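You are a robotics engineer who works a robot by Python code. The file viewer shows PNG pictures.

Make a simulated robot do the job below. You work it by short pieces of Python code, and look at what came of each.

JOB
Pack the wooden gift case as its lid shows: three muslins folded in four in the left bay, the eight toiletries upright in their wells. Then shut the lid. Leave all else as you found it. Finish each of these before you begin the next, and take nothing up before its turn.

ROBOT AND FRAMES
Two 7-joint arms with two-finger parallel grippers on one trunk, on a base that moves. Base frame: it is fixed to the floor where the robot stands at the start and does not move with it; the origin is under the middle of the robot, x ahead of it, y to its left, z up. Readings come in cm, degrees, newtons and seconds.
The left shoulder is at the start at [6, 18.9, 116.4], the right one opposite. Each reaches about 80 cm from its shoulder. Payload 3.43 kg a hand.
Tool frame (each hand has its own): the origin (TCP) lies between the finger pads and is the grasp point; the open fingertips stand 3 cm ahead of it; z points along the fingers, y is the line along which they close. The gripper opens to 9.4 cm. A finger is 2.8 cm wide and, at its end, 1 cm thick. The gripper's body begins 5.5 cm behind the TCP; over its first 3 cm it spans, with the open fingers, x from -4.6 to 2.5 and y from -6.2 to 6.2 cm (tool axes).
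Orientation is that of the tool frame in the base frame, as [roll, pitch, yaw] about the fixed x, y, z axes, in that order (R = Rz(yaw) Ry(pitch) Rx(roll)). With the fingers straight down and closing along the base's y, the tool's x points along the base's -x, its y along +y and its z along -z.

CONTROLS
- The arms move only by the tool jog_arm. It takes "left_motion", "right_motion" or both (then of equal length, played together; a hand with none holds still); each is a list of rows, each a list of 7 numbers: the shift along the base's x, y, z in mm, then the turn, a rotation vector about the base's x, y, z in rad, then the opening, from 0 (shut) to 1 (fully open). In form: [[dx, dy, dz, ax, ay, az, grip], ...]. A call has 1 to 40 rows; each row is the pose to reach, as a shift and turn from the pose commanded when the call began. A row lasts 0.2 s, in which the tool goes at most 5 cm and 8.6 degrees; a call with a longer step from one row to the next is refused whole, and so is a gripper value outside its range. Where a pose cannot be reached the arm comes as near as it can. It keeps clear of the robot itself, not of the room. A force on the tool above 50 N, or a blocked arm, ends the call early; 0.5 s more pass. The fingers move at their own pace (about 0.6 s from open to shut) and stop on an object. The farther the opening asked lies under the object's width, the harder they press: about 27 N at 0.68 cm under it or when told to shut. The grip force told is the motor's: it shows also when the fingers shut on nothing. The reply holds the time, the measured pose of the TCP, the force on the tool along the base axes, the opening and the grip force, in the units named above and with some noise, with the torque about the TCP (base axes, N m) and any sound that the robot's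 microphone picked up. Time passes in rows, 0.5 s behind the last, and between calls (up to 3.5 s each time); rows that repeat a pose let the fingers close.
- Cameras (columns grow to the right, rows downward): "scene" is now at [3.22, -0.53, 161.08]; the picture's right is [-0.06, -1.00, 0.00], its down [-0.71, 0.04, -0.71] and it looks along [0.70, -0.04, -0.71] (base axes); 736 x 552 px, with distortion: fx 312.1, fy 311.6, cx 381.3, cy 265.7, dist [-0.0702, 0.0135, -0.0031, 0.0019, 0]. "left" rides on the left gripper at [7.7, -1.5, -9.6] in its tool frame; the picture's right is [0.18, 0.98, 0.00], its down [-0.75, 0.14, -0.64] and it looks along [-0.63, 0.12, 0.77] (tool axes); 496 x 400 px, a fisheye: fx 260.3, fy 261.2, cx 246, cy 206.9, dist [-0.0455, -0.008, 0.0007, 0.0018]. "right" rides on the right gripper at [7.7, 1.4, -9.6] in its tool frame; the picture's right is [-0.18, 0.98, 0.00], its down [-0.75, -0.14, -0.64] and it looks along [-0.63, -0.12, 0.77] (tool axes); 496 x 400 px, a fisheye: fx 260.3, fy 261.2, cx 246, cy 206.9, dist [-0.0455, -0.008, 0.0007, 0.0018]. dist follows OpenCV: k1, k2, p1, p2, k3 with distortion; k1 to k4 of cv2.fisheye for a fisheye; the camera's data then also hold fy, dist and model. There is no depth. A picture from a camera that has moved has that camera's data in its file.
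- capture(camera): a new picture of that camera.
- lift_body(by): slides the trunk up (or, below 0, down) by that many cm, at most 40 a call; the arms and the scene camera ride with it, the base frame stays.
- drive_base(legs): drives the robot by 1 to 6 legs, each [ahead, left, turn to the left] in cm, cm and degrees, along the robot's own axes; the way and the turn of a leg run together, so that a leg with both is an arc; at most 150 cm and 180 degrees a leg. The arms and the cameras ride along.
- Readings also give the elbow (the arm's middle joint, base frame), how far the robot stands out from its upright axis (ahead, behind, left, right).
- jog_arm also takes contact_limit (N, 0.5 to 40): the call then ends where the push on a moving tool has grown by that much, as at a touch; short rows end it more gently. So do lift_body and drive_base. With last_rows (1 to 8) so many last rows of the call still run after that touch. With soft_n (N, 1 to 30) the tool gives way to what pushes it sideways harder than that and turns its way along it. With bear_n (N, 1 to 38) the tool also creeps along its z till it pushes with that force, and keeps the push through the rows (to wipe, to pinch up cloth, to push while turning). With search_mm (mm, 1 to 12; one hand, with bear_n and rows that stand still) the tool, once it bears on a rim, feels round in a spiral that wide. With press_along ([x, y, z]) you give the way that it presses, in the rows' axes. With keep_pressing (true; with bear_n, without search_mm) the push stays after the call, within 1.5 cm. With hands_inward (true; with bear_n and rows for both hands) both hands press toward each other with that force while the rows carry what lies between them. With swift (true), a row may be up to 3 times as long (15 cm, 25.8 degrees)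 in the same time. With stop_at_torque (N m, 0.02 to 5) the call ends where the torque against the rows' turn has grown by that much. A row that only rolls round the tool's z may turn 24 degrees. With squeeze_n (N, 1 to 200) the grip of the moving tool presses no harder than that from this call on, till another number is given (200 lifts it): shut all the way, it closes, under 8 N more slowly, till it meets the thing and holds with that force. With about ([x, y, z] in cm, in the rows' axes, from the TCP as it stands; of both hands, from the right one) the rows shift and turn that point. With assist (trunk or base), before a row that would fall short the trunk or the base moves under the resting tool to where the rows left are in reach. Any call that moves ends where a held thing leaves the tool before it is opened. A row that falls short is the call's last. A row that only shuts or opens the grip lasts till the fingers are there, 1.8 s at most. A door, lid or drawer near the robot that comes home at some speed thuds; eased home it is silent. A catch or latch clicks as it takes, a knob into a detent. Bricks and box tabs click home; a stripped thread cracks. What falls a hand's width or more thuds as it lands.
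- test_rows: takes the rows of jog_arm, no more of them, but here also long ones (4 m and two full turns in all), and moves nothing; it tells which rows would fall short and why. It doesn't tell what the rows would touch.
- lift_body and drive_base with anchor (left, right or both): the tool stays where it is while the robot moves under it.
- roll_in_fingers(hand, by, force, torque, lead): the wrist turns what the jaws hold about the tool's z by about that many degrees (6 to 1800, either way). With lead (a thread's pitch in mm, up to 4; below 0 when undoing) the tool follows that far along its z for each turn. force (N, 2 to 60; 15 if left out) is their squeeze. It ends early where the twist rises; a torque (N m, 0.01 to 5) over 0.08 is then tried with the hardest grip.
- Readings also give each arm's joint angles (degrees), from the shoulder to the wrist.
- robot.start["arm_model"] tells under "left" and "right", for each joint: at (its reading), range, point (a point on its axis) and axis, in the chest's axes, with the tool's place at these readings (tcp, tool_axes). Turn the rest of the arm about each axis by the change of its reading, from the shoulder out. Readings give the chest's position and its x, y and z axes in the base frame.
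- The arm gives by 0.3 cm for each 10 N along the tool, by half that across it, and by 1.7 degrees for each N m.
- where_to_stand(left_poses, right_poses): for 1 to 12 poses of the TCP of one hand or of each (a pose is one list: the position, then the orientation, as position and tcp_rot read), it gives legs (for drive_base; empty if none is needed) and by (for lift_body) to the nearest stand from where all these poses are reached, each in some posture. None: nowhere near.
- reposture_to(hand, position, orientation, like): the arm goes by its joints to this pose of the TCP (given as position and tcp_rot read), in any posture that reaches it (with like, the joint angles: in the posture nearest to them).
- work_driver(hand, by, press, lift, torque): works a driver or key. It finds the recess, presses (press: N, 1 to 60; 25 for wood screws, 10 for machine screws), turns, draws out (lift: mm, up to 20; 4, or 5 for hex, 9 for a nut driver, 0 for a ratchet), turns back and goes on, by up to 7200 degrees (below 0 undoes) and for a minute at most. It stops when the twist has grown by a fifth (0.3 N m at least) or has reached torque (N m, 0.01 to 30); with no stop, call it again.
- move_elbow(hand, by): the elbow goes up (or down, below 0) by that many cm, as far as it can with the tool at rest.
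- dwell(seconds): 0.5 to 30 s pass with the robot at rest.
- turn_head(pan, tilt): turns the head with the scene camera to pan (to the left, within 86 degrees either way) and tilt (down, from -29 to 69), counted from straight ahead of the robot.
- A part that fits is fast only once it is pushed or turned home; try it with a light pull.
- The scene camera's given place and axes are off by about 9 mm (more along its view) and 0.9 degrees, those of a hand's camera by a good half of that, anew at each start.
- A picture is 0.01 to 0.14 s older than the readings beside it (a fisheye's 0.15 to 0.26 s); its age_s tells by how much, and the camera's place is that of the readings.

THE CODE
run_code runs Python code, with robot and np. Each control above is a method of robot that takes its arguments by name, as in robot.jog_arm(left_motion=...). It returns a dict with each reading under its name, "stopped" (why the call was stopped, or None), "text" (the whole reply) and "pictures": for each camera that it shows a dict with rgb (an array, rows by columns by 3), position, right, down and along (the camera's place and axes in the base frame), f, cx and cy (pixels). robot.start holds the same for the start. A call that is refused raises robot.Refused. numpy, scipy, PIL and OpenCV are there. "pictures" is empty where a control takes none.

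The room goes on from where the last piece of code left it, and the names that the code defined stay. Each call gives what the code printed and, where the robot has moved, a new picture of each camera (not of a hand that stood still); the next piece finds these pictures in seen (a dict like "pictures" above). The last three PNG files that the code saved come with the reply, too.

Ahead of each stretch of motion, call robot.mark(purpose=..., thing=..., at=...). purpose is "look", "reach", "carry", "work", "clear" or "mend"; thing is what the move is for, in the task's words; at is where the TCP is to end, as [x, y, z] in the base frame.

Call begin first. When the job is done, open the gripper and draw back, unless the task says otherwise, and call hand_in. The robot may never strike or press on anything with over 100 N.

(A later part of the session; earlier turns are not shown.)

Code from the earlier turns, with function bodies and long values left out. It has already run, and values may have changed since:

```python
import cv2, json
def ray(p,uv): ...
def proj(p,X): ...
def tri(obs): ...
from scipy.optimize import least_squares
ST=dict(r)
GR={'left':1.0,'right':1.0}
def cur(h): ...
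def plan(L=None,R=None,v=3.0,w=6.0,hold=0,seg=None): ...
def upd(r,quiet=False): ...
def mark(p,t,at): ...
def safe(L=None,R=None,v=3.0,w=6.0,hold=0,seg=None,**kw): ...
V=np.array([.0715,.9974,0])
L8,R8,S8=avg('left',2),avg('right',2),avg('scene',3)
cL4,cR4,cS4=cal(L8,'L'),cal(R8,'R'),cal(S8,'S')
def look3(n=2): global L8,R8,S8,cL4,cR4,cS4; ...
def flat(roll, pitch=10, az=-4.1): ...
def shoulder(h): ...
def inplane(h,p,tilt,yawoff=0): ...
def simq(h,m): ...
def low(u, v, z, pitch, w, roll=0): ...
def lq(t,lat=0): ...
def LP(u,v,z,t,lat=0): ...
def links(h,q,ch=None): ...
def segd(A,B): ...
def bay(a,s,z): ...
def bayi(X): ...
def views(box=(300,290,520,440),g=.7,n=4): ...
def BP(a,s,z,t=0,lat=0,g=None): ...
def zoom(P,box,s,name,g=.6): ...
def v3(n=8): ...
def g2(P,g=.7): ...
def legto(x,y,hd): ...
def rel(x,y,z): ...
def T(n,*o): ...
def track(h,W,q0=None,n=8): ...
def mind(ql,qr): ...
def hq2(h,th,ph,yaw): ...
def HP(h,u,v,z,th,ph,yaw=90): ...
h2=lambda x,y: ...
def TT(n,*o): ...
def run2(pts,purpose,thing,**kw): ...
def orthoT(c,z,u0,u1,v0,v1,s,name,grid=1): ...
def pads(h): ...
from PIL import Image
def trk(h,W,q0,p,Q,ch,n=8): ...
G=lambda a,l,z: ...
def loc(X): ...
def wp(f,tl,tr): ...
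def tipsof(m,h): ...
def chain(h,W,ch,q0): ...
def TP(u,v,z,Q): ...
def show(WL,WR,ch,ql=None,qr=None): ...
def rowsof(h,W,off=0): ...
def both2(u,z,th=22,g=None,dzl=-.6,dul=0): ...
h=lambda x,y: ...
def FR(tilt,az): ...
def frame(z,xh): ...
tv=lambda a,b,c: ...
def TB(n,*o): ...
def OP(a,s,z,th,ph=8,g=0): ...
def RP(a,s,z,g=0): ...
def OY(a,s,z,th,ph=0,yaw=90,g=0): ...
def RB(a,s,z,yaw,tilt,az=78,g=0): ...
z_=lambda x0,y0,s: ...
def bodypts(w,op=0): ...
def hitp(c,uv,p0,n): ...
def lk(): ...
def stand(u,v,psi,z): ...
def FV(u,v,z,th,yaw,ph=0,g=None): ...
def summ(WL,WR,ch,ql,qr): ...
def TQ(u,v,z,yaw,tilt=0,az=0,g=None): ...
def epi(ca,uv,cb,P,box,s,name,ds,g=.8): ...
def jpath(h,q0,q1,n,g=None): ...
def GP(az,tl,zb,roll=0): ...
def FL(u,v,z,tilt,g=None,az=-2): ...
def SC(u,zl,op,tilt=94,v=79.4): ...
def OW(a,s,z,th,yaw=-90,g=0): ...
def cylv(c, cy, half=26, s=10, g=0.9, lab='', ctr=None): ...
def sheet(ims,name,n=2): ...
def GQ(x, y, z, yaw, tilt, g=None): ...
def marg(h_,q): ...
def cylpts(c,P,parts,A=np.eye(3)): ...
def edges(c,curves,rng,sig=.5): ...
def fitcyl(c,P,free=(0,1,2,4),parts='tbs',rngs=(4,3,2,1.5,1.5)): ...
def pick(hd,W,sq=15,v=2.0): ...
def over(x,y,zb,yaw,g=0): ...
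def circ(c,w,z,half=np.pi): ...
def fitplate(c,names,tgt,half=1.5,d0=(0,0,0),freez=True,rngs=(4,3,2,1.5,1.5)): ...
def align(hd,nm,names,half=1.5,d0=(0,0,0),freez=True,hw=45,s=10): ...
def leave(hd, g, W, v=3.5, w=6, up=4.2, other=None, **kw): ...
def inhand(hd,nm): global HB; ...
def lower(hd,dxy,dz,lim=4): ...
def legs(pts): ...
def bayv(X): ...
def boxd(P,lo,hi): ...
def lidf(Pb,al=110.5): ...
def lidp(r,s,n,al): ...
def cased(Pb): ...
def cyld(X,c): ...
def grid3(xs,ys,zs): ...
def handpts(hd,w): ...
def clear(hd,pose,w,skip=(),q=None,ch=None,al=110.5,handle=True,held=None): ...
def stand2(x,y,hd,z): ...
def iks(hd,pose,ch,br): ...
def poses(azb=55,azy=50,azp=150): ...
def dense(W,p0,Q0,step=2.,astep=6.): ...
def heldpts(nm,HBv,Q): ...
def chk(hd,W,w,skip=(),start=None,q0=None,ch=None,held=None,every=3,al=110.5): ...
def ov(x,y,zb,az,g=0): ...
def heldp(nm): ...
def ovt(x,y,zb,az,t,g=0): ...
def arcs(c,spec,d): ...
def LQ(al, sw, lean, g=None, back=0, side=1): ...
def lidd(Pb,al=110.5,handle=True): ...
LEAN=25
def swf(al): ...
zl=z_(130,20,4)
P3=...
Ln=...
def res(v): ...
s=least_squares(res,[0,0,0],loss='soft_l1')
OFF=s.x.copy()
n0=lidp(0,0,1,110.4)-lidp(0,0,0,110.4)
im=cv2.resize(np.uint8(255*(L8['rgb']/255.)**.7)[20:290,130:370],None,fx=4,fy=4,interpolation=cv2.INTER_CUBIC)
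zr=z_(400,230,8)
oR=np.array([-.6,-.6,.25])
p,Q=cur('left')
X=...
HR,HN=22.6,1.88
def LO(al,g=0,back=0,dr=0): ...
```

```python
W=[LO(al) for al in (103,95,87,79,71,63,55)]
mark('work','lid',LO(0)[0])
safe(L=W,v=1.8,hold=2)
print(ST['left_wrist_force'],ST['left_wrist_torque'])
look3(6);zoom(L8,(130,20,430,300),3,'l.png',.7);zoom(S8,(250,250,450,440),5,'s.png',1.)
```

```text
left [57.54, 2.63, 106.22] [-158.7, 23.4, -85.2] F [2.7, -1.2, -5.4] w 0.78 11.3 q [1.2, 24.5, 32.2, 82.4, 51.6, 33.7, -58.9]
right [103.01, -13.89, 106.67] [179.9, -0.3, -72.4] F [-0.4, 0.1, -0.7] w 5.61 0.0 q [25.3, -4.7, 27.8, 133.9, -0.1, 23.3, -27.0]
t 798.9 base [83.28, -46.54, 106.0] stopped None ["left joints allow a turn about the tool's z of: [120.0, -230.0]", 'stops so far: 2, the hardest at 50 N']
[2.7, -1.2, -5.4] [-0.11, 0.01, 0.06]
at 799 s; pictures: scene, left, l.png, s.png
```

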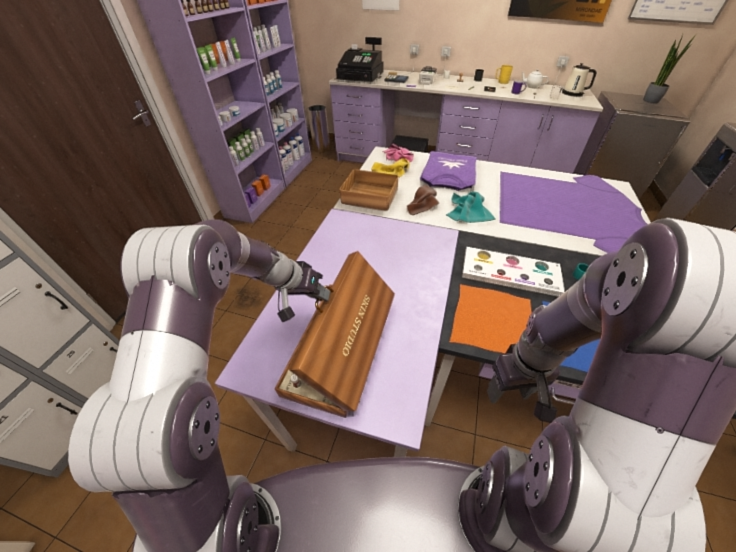

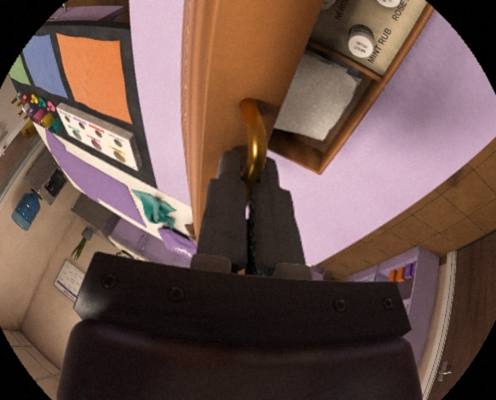

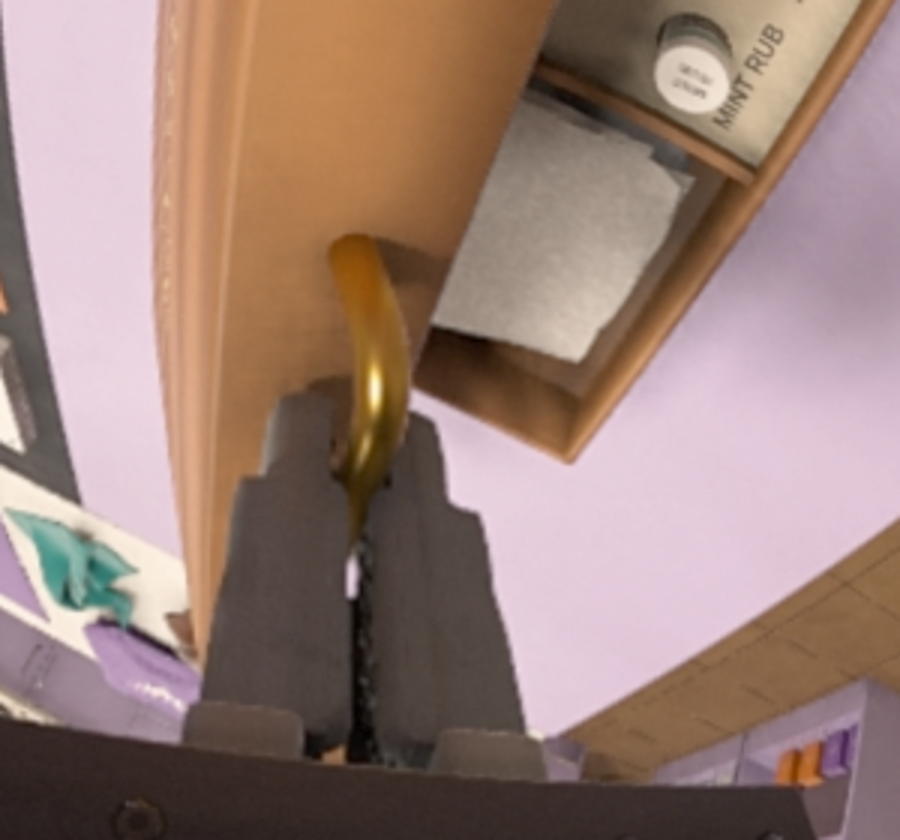

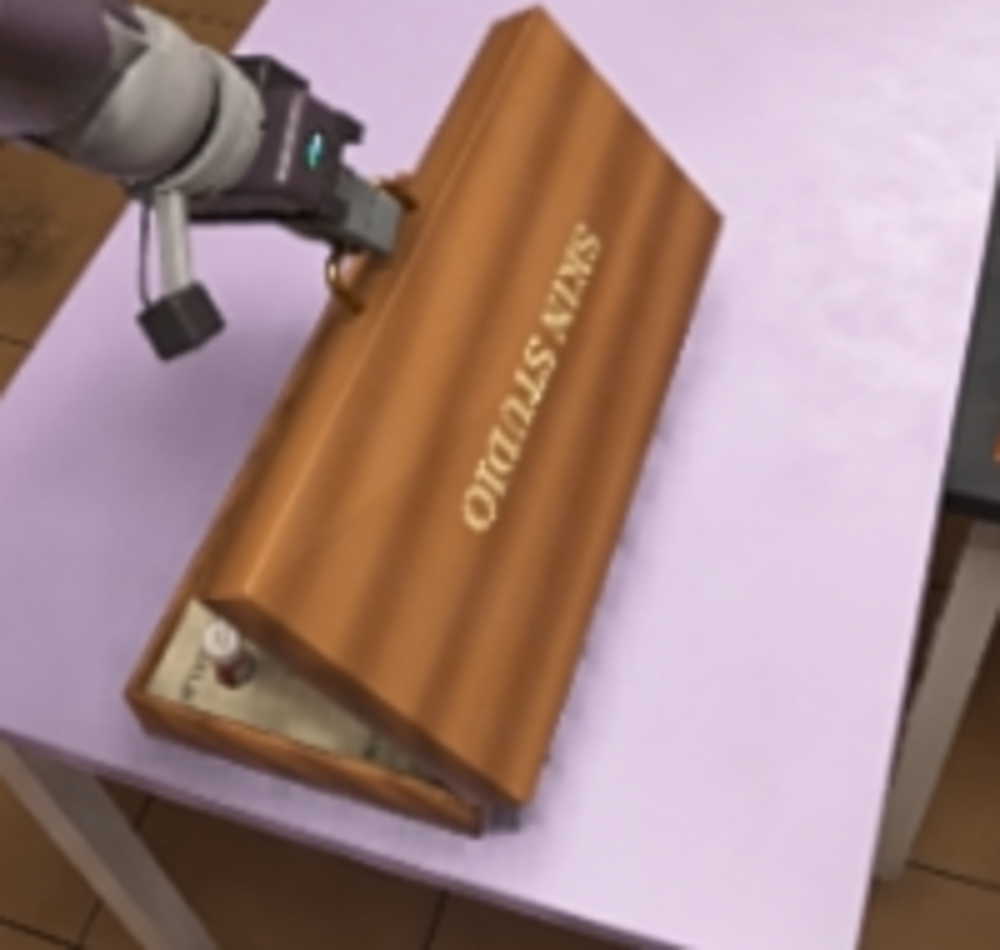

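```python
W=[LO(al,dr=-.2) for al in (48,40,32,24,16,10,5)]
safe(L=W,v=[1.8,1.8,1.8,1.8,1.5,1.2,.9],hold=2)
print(ST['left_wrist_force'],ST['left_wrist_torque'])
look3(6);zoom(L8,(130,20,430,300),3,'l.png',.7);zoom(S8,(250,250,450,440),5,'s.png',1.)
```

```text
left [46.69, 3.37, 90.61] [-145.1, 20.5, -79.9] F [2.3, -0.2, -1.8] w 0.78 11.0 q [17.2, 62.3, 27.5, 52.3, 55.5, 50.9, -71.0]
right [102.94, -13.9, 106.69] [179.9, -0.3, -72.4] F [-0.4, 0.0, -1.1] w 5.61 0.2 q [25.3, -4.8, 27.8, 133.9, -0.1, 23.2, -27.0]
t 802.4 base [83.28, -46.54, 106.0] stopped None ["left joints allow a turn about the tool's z of: [100.0, -250.0]", 'stops so far: 2, the hardest at 50 N']
[2.3, -0.2, -1.8] [-0.18, -0.03, 0.23]
at 802 s; pictures: scene, left, l.png, s.png
```

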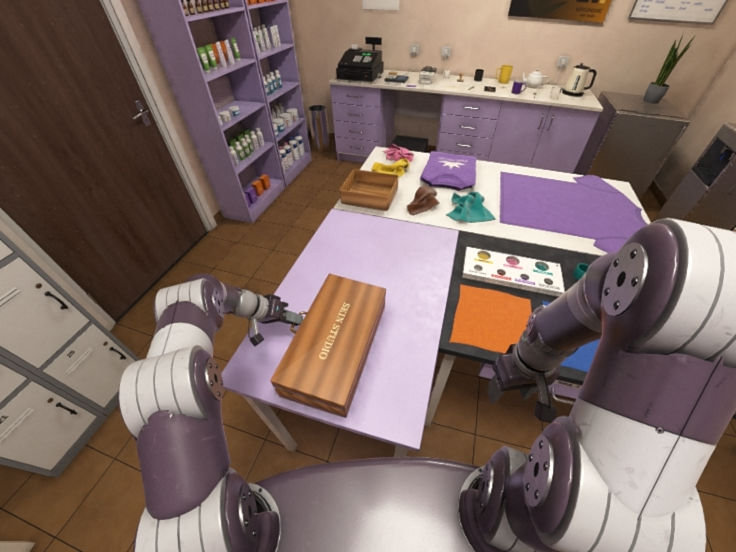

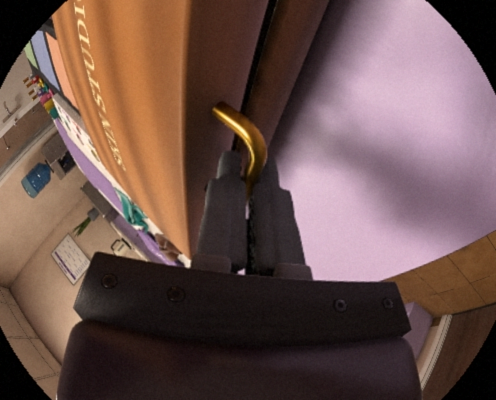

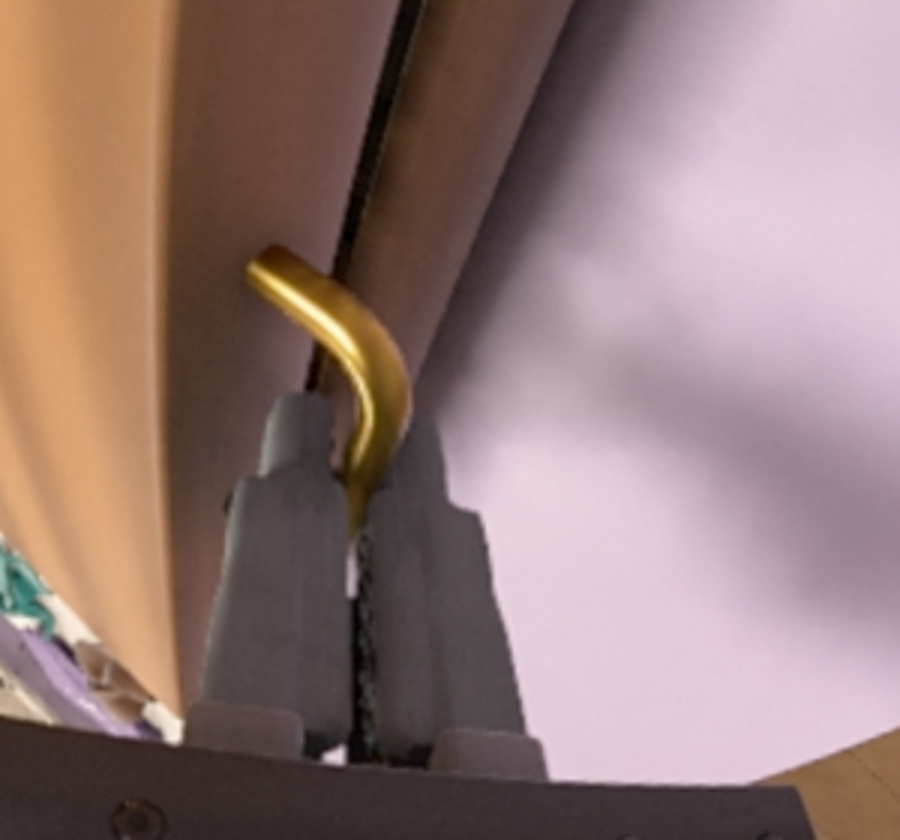

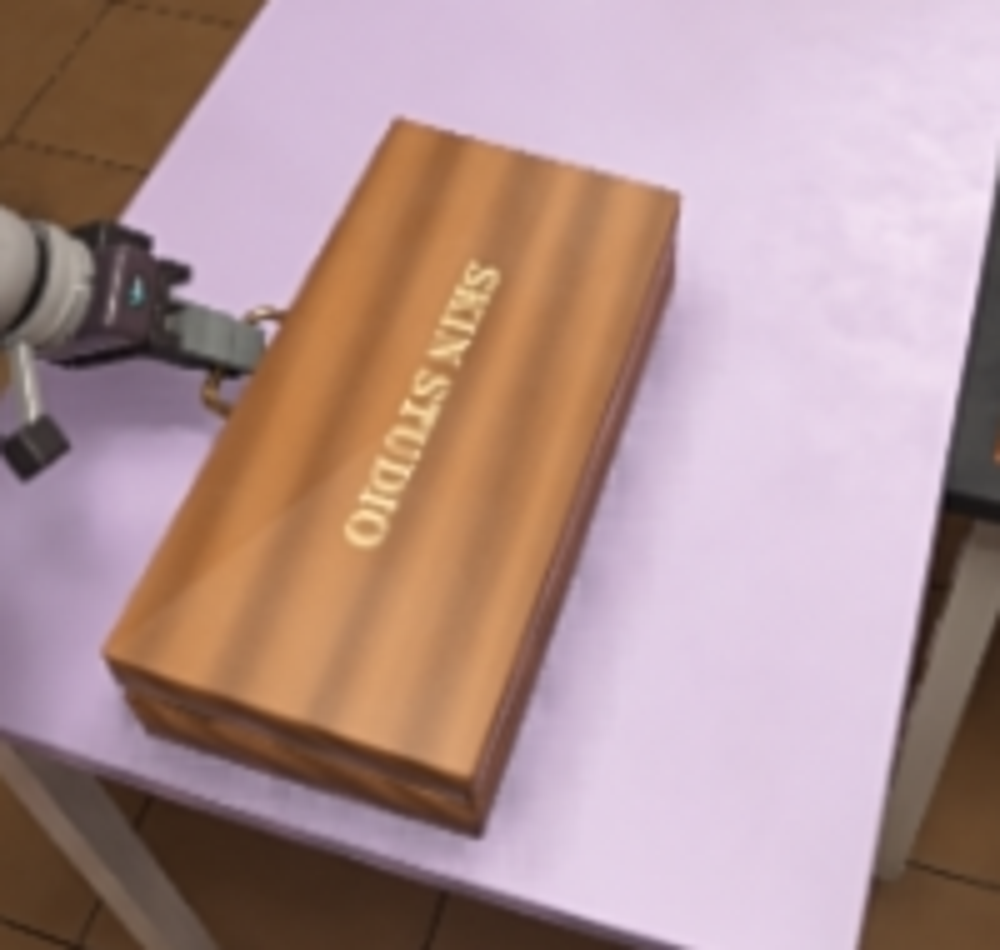

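```python
rows=[[-min(2.2,.45*i),0,-2.8*i,0,0,0,0] for i in range(1,10)]
r=upd(robot.jog_arm(left_motion=rows,contact_limit=7));print(r['text'])
look3(6);zoom(L8,(130,0,430,280),3,'l.png',.6);zoom(S8,(250,250,450,440),5,'s.png',1.)
```

```text
left [46.45, 3.36, 89.04] [-144.9, 20.2, -79.7] F [1.1, -0.2, 0.1] w 0.78 11.0 q [17.3, 65.7, 26.6, 49.9, 55.5, 51.0, -70.9]
right [102.93, -13.91, 106.69] [179.9, -0.2, -72.3] F [-0.5, 0.1, -1.1] w 5.61 0.0 q [25.3, -4.7, 27.8, 133.9, -0.1, 23.3, -27.0]
t 804.6 base [83.28, -46.54, 106.0] stopped stopped in row 8 (left hand): the force on the tool changed by as much as was asked; the commanded pose now lies on the row's line, as far along as the tool got ["left joints allow a turn about the tool's z of: [100.0, -250.0]", 'heard: thud', 'stops so far: 2, the hardest at 50 N', "stopped in row 8 (left hand): the force on the tool changed by as much as was asked; the commanded pose now lies on the row's line, as far along as the tool got"]
time: 804.6
left_position: [46.45, 3.36, 89.04]
left_tcp_rot: [-144.9, 20.2, -79.7]
left_wrist_force: [1.1, -0.2, 0.1]
left_wrist_torque: [0.01, 0.0, 0.17]
left_gripper_width: 0.78
left_gripper_force: 11.0
left_joint angles: [17.3, 65.7, 26.6, 49.9, 55.5, 51.0, -70.9]
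left_elbow: [46.51, -20.7, 124.1]
right_position: [102.93, -13.91, 106.69]
right_tcp_rot: [179.9, -0.2, -72.3]
right_wrist_force: [-0.5, 0.1, -1.1]
right_wrist_torque: [-0.01, -0.08, -0.01]
right_gripper_width: 5.61
right_gripper_force: 0.0
right_joint angles: [25.3, -4.7, 27.8, 133.9, -0.1, 23.3, -27.0]
right_elbow: [100.72, -27.59, 150.8]
left joints allow a turn about the tool's z of: [100.0, -250.0]
trunk travel left (down, up): [-78.9, 20.1]
robot x, y, heading: [83.28, -46.54, 106.0]
stands out: [61.0, 25.0, 39.0, 33.0]
chest position: [82.88, -46.36, 121.69]
chest axes: [[-0.275, 0.9614, -0.0014], [-0.9614, -0.275, 0.0001], [-0.0003, 0.0014, 1.0]]
head pan, tilt: [-3.6, 45.0]
heard: thud
stops so far: 2, the hardest at 50 N
stopped in row 8 (left hand): the force on the tool changed by as much as was asked; the commanded pose now lies on the row's line, as far along as the tool got
at 805 s; pictures: scene, left, l.png, s.png
```

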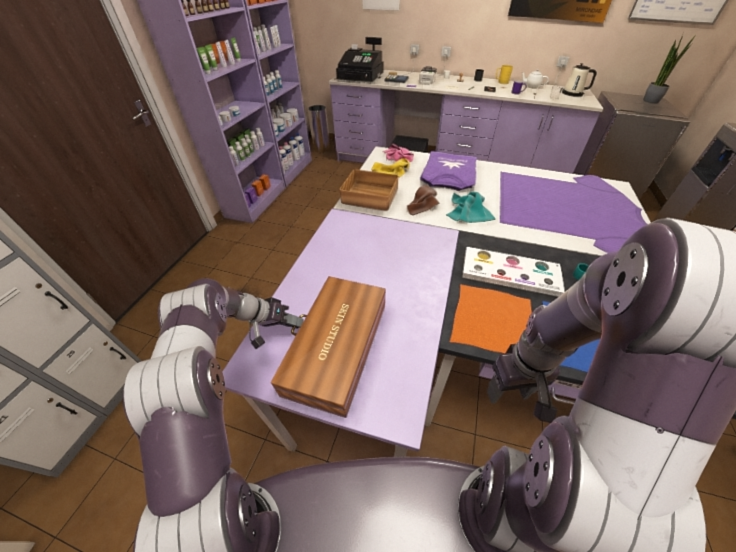

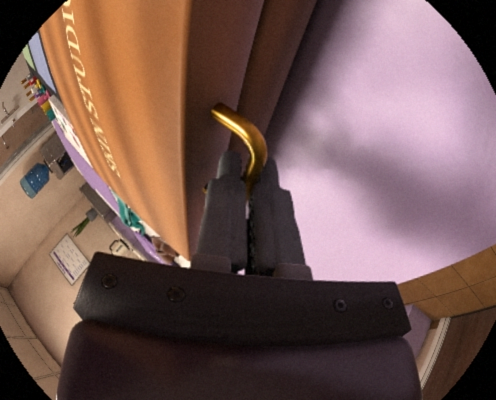

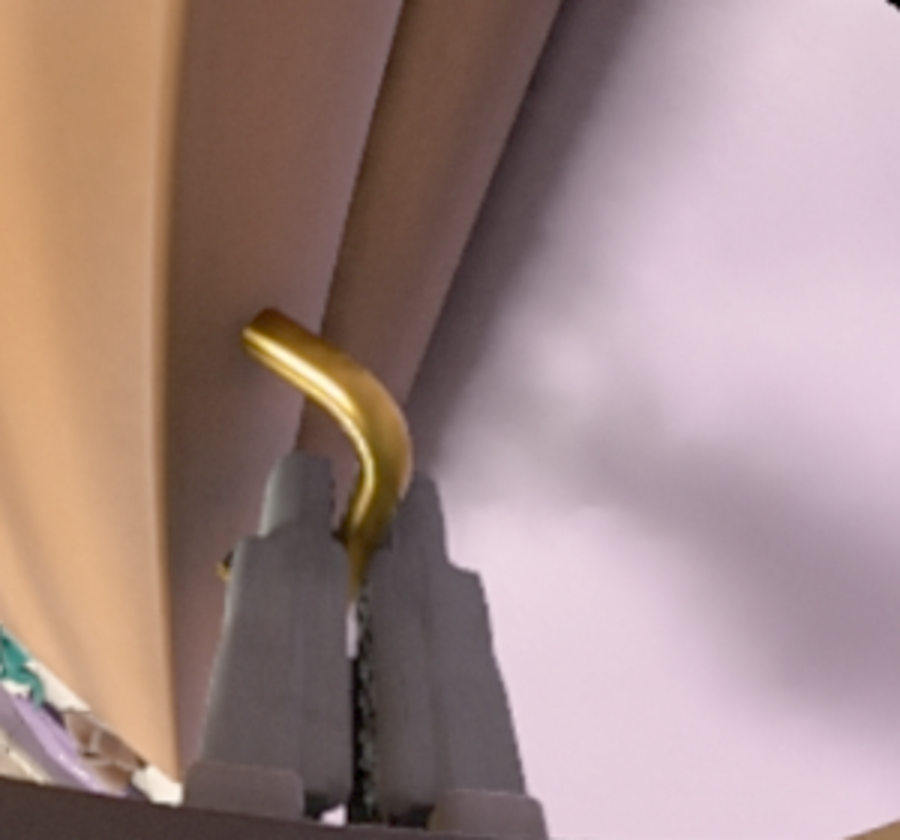

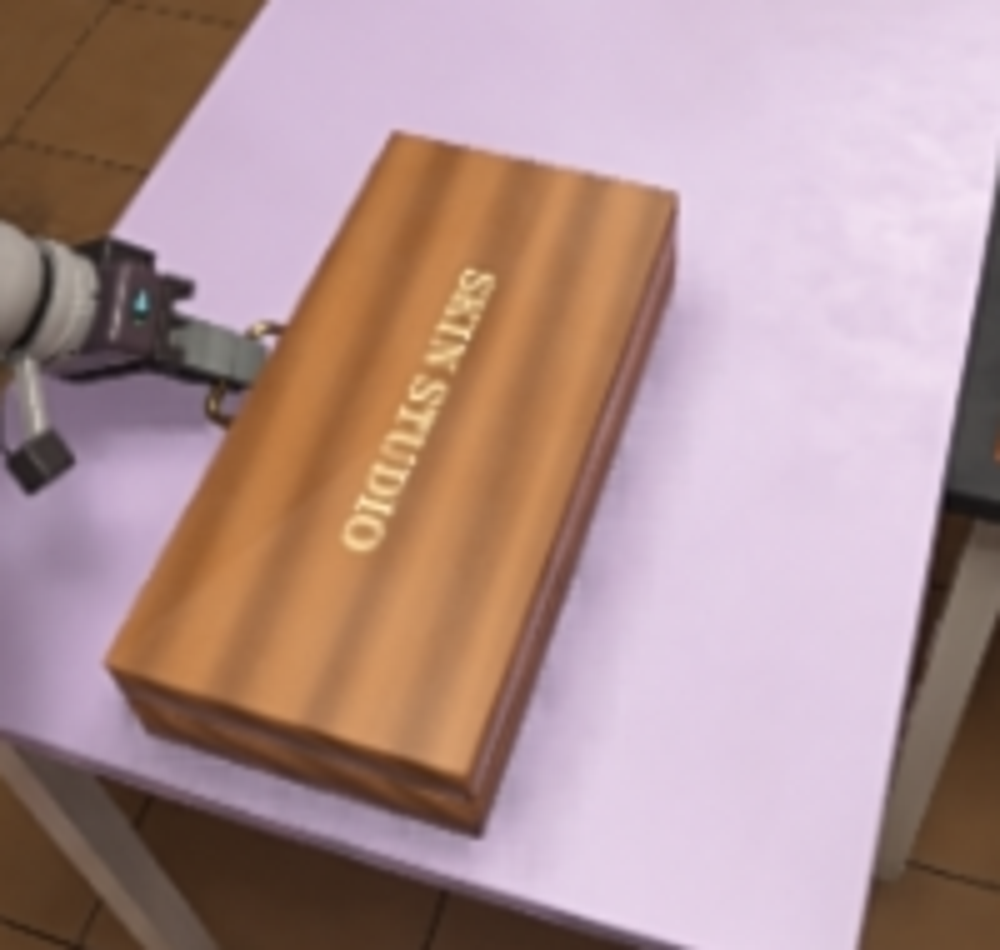

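```python
p,Q=cur('left');GR['left']=.16
W=[(p-3.5*Q[:,2],Q,.17),GQ(39,-9,99,70,25,.6),GQ(37,-22,104,95,8,1.)]
m=plan(L=W,v=[1.3,3,3],hold=1);m['left_motion']=[[0,0,0,0,0,0,.16]]*2+m['left_motion']
n=len(m['left_motion']);m['right_motion']=[[0,0,0,0,0,0,float(min(1,.6+.1*i))] for i in range(n)]
t=robot.test_rows(**m)['text'];print(t);assert 'every row' in t
mark('clear','lid',W[-1][0])
r=upd(robot.jog_arm(**m));GR['left']=GR['right']=1.
look3(8);zoom(S8,(250,250,450,440),5,'s.png',1.)
Image.fromarray(np.uint8(255*(L8['rgb']/255.)**.6)).resize((992,800),Image.BICUBIC).save('l.png');zoom(R8,(376,90,496,290),5,'r.png',.55)
```

```text
every row is in reach
left [37.1, -22.28, 105.74] [179.6, 8.4, -85.9] F [-0.2, 0.1, 0.1] w 9.39 0.1 q [35.2, 7.0, 35.4, 104.5, 12.7, 27.5, -58.0]
right [102.87, -13.94, 106.72] [-180.0, -0.4, -72.4] F [-0.7, 0.4, -0.6] w 9.39 0.0 q [25.1, -4.5, 27.7, 133.7, -0.4, 23.4, -26.3]
t 809.6 base [83.28, -46.54, 106.0] stopped None ["left joints allow a turn about the tool's z of: [110.0, -230.0]", "right joints allow a turn about the tool's z of: [200.0, -140.0]", 'stops so far: 2, the hardest at 50 N']
at 810 s; pictures: scene, right, left, s.png, l.png, r.png
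```

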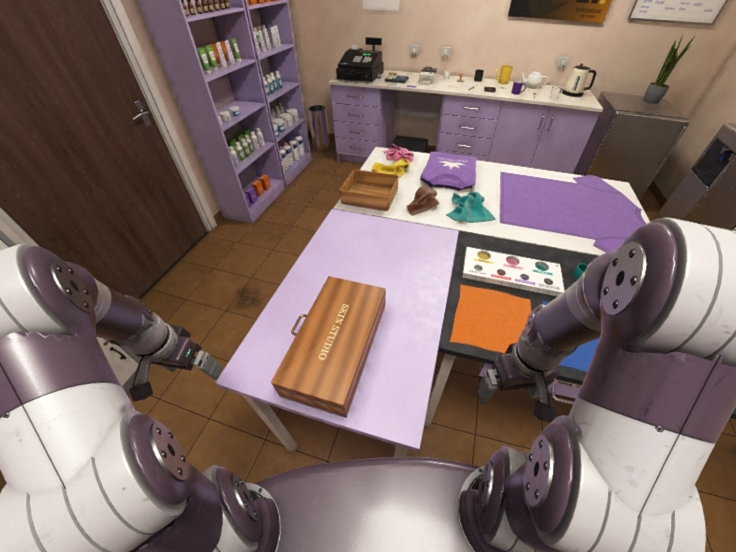

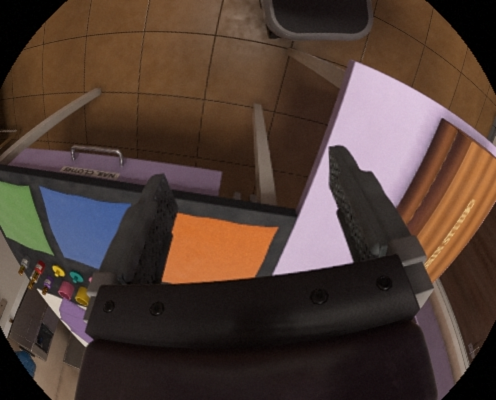

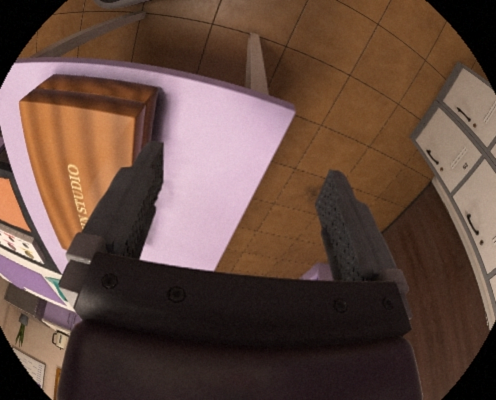

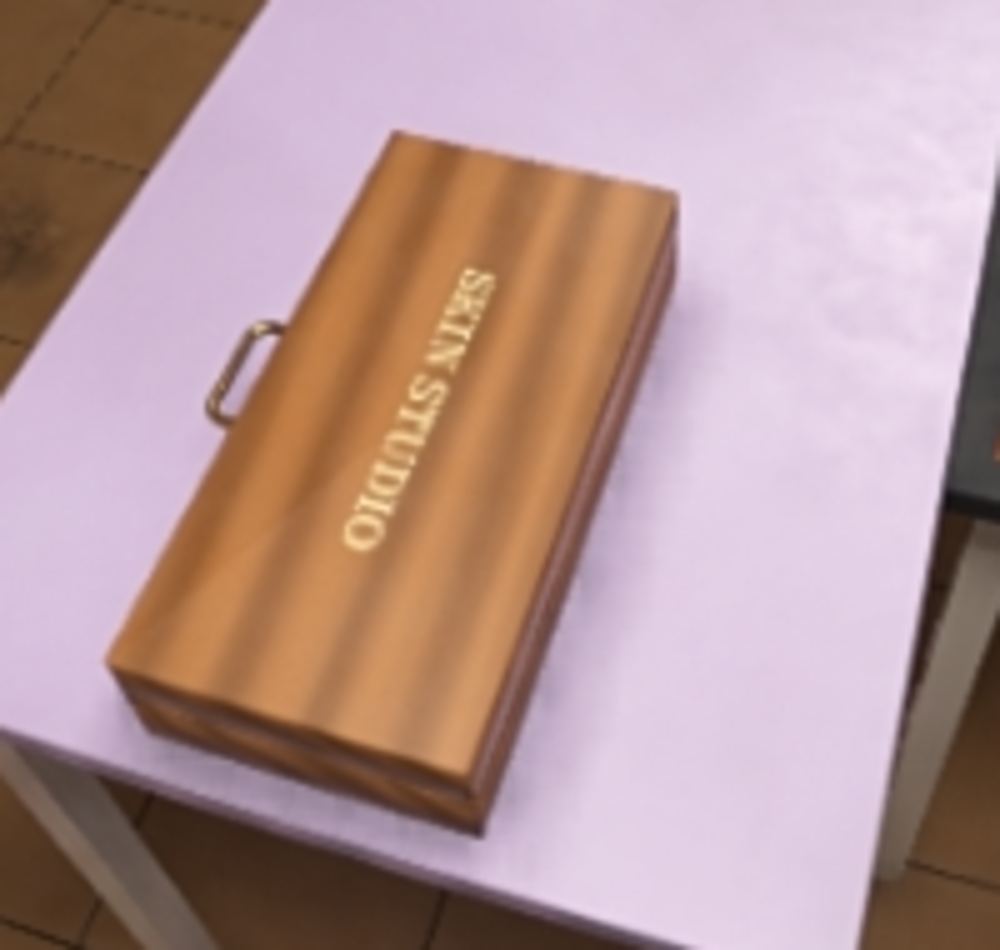

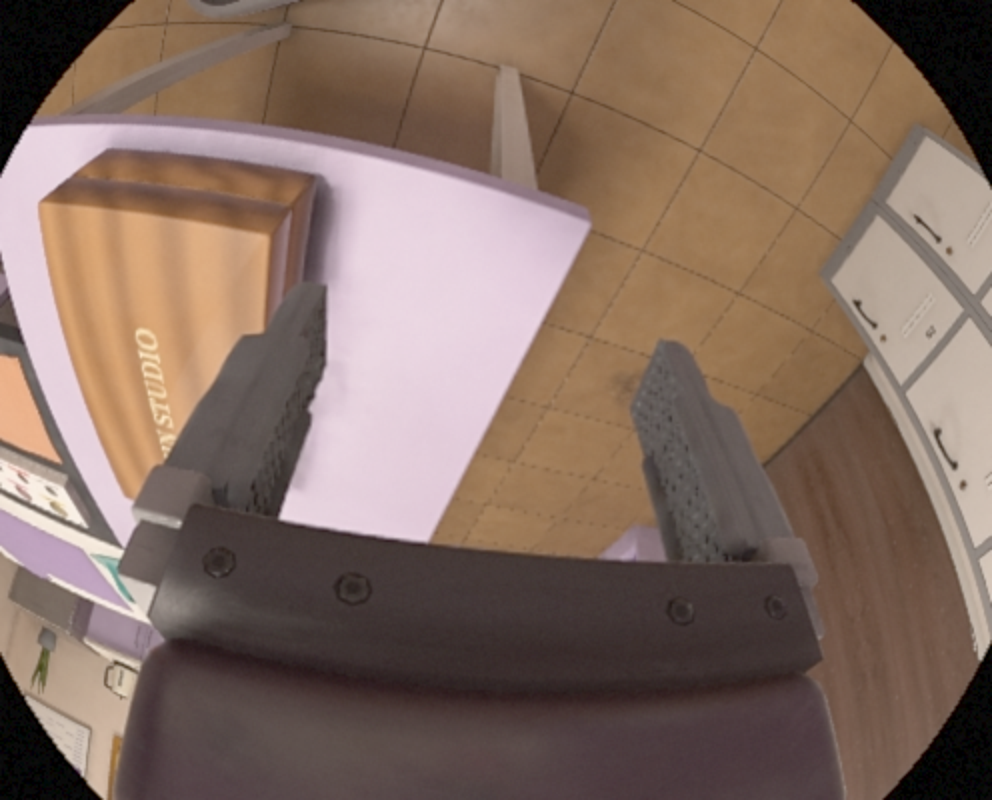

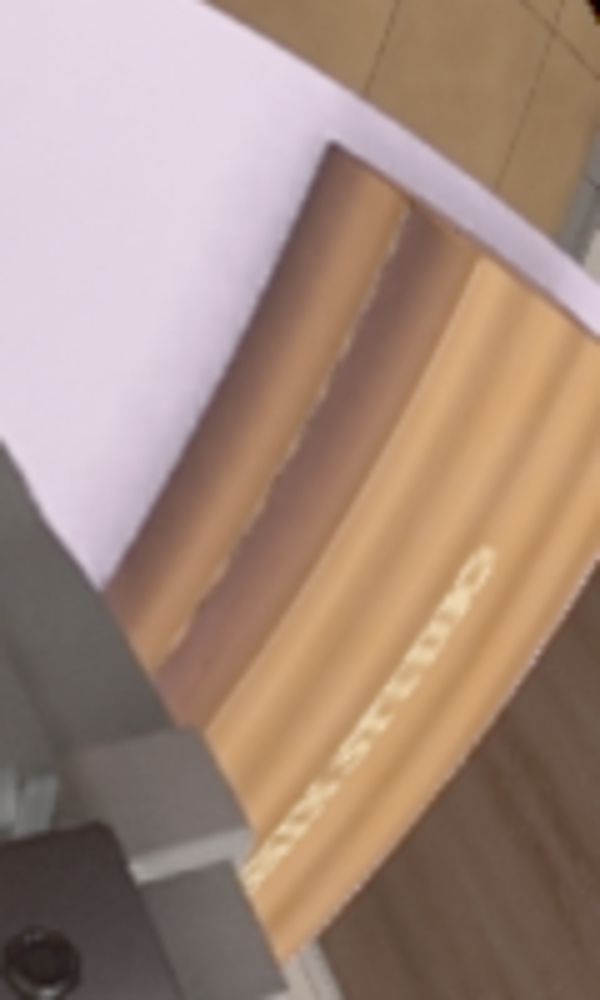

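```python
zs=z_(250,250,5)
for nm,s,l in (('top front near',(107,660),(272,235)),('top back near',(475,780),(41,204)),('foot back near',(481,836),(110,151)),('foot front near',(152,733),(318,177))):
    X,e=tri([(cS4,zs(*s)),(cL4,h(*l))]);print(nm,bayv(X).round(1),np.abs(e).max())
zoom(L8,(10,60,180,150),6,'l.png',.6)
```

```text
top front near [[-10.6  37.6   8.6]] 1.4
top back near [[ 9.7 37.6  8.4]] 2.7
foot back near [[ 9.3 37.5 -0.6]] 1.6
foot front near [[-10.6  37.5  -1. ]] 2.1
at 810 s; pictures: l.png
```

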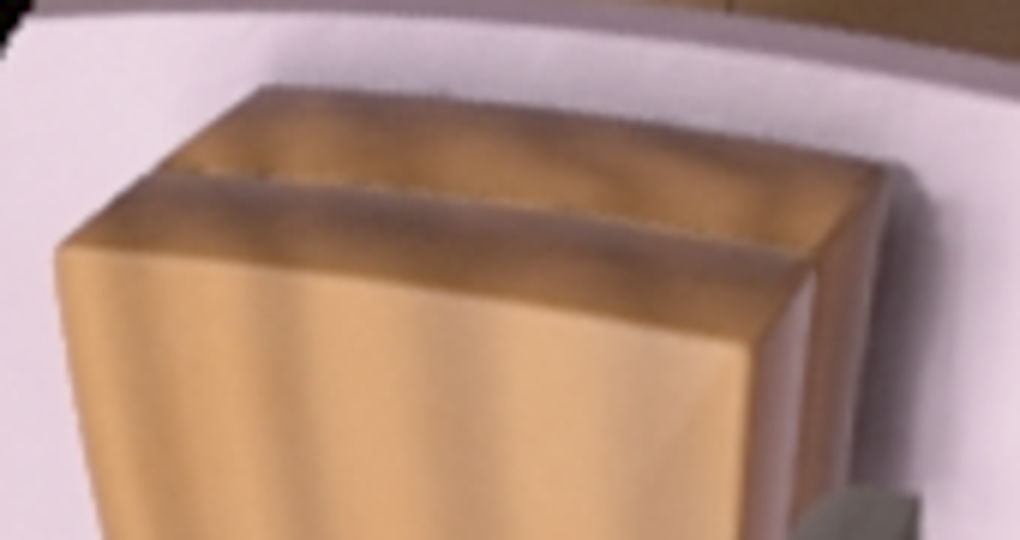

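Request:
hand_in()

```text
Handed in.
```

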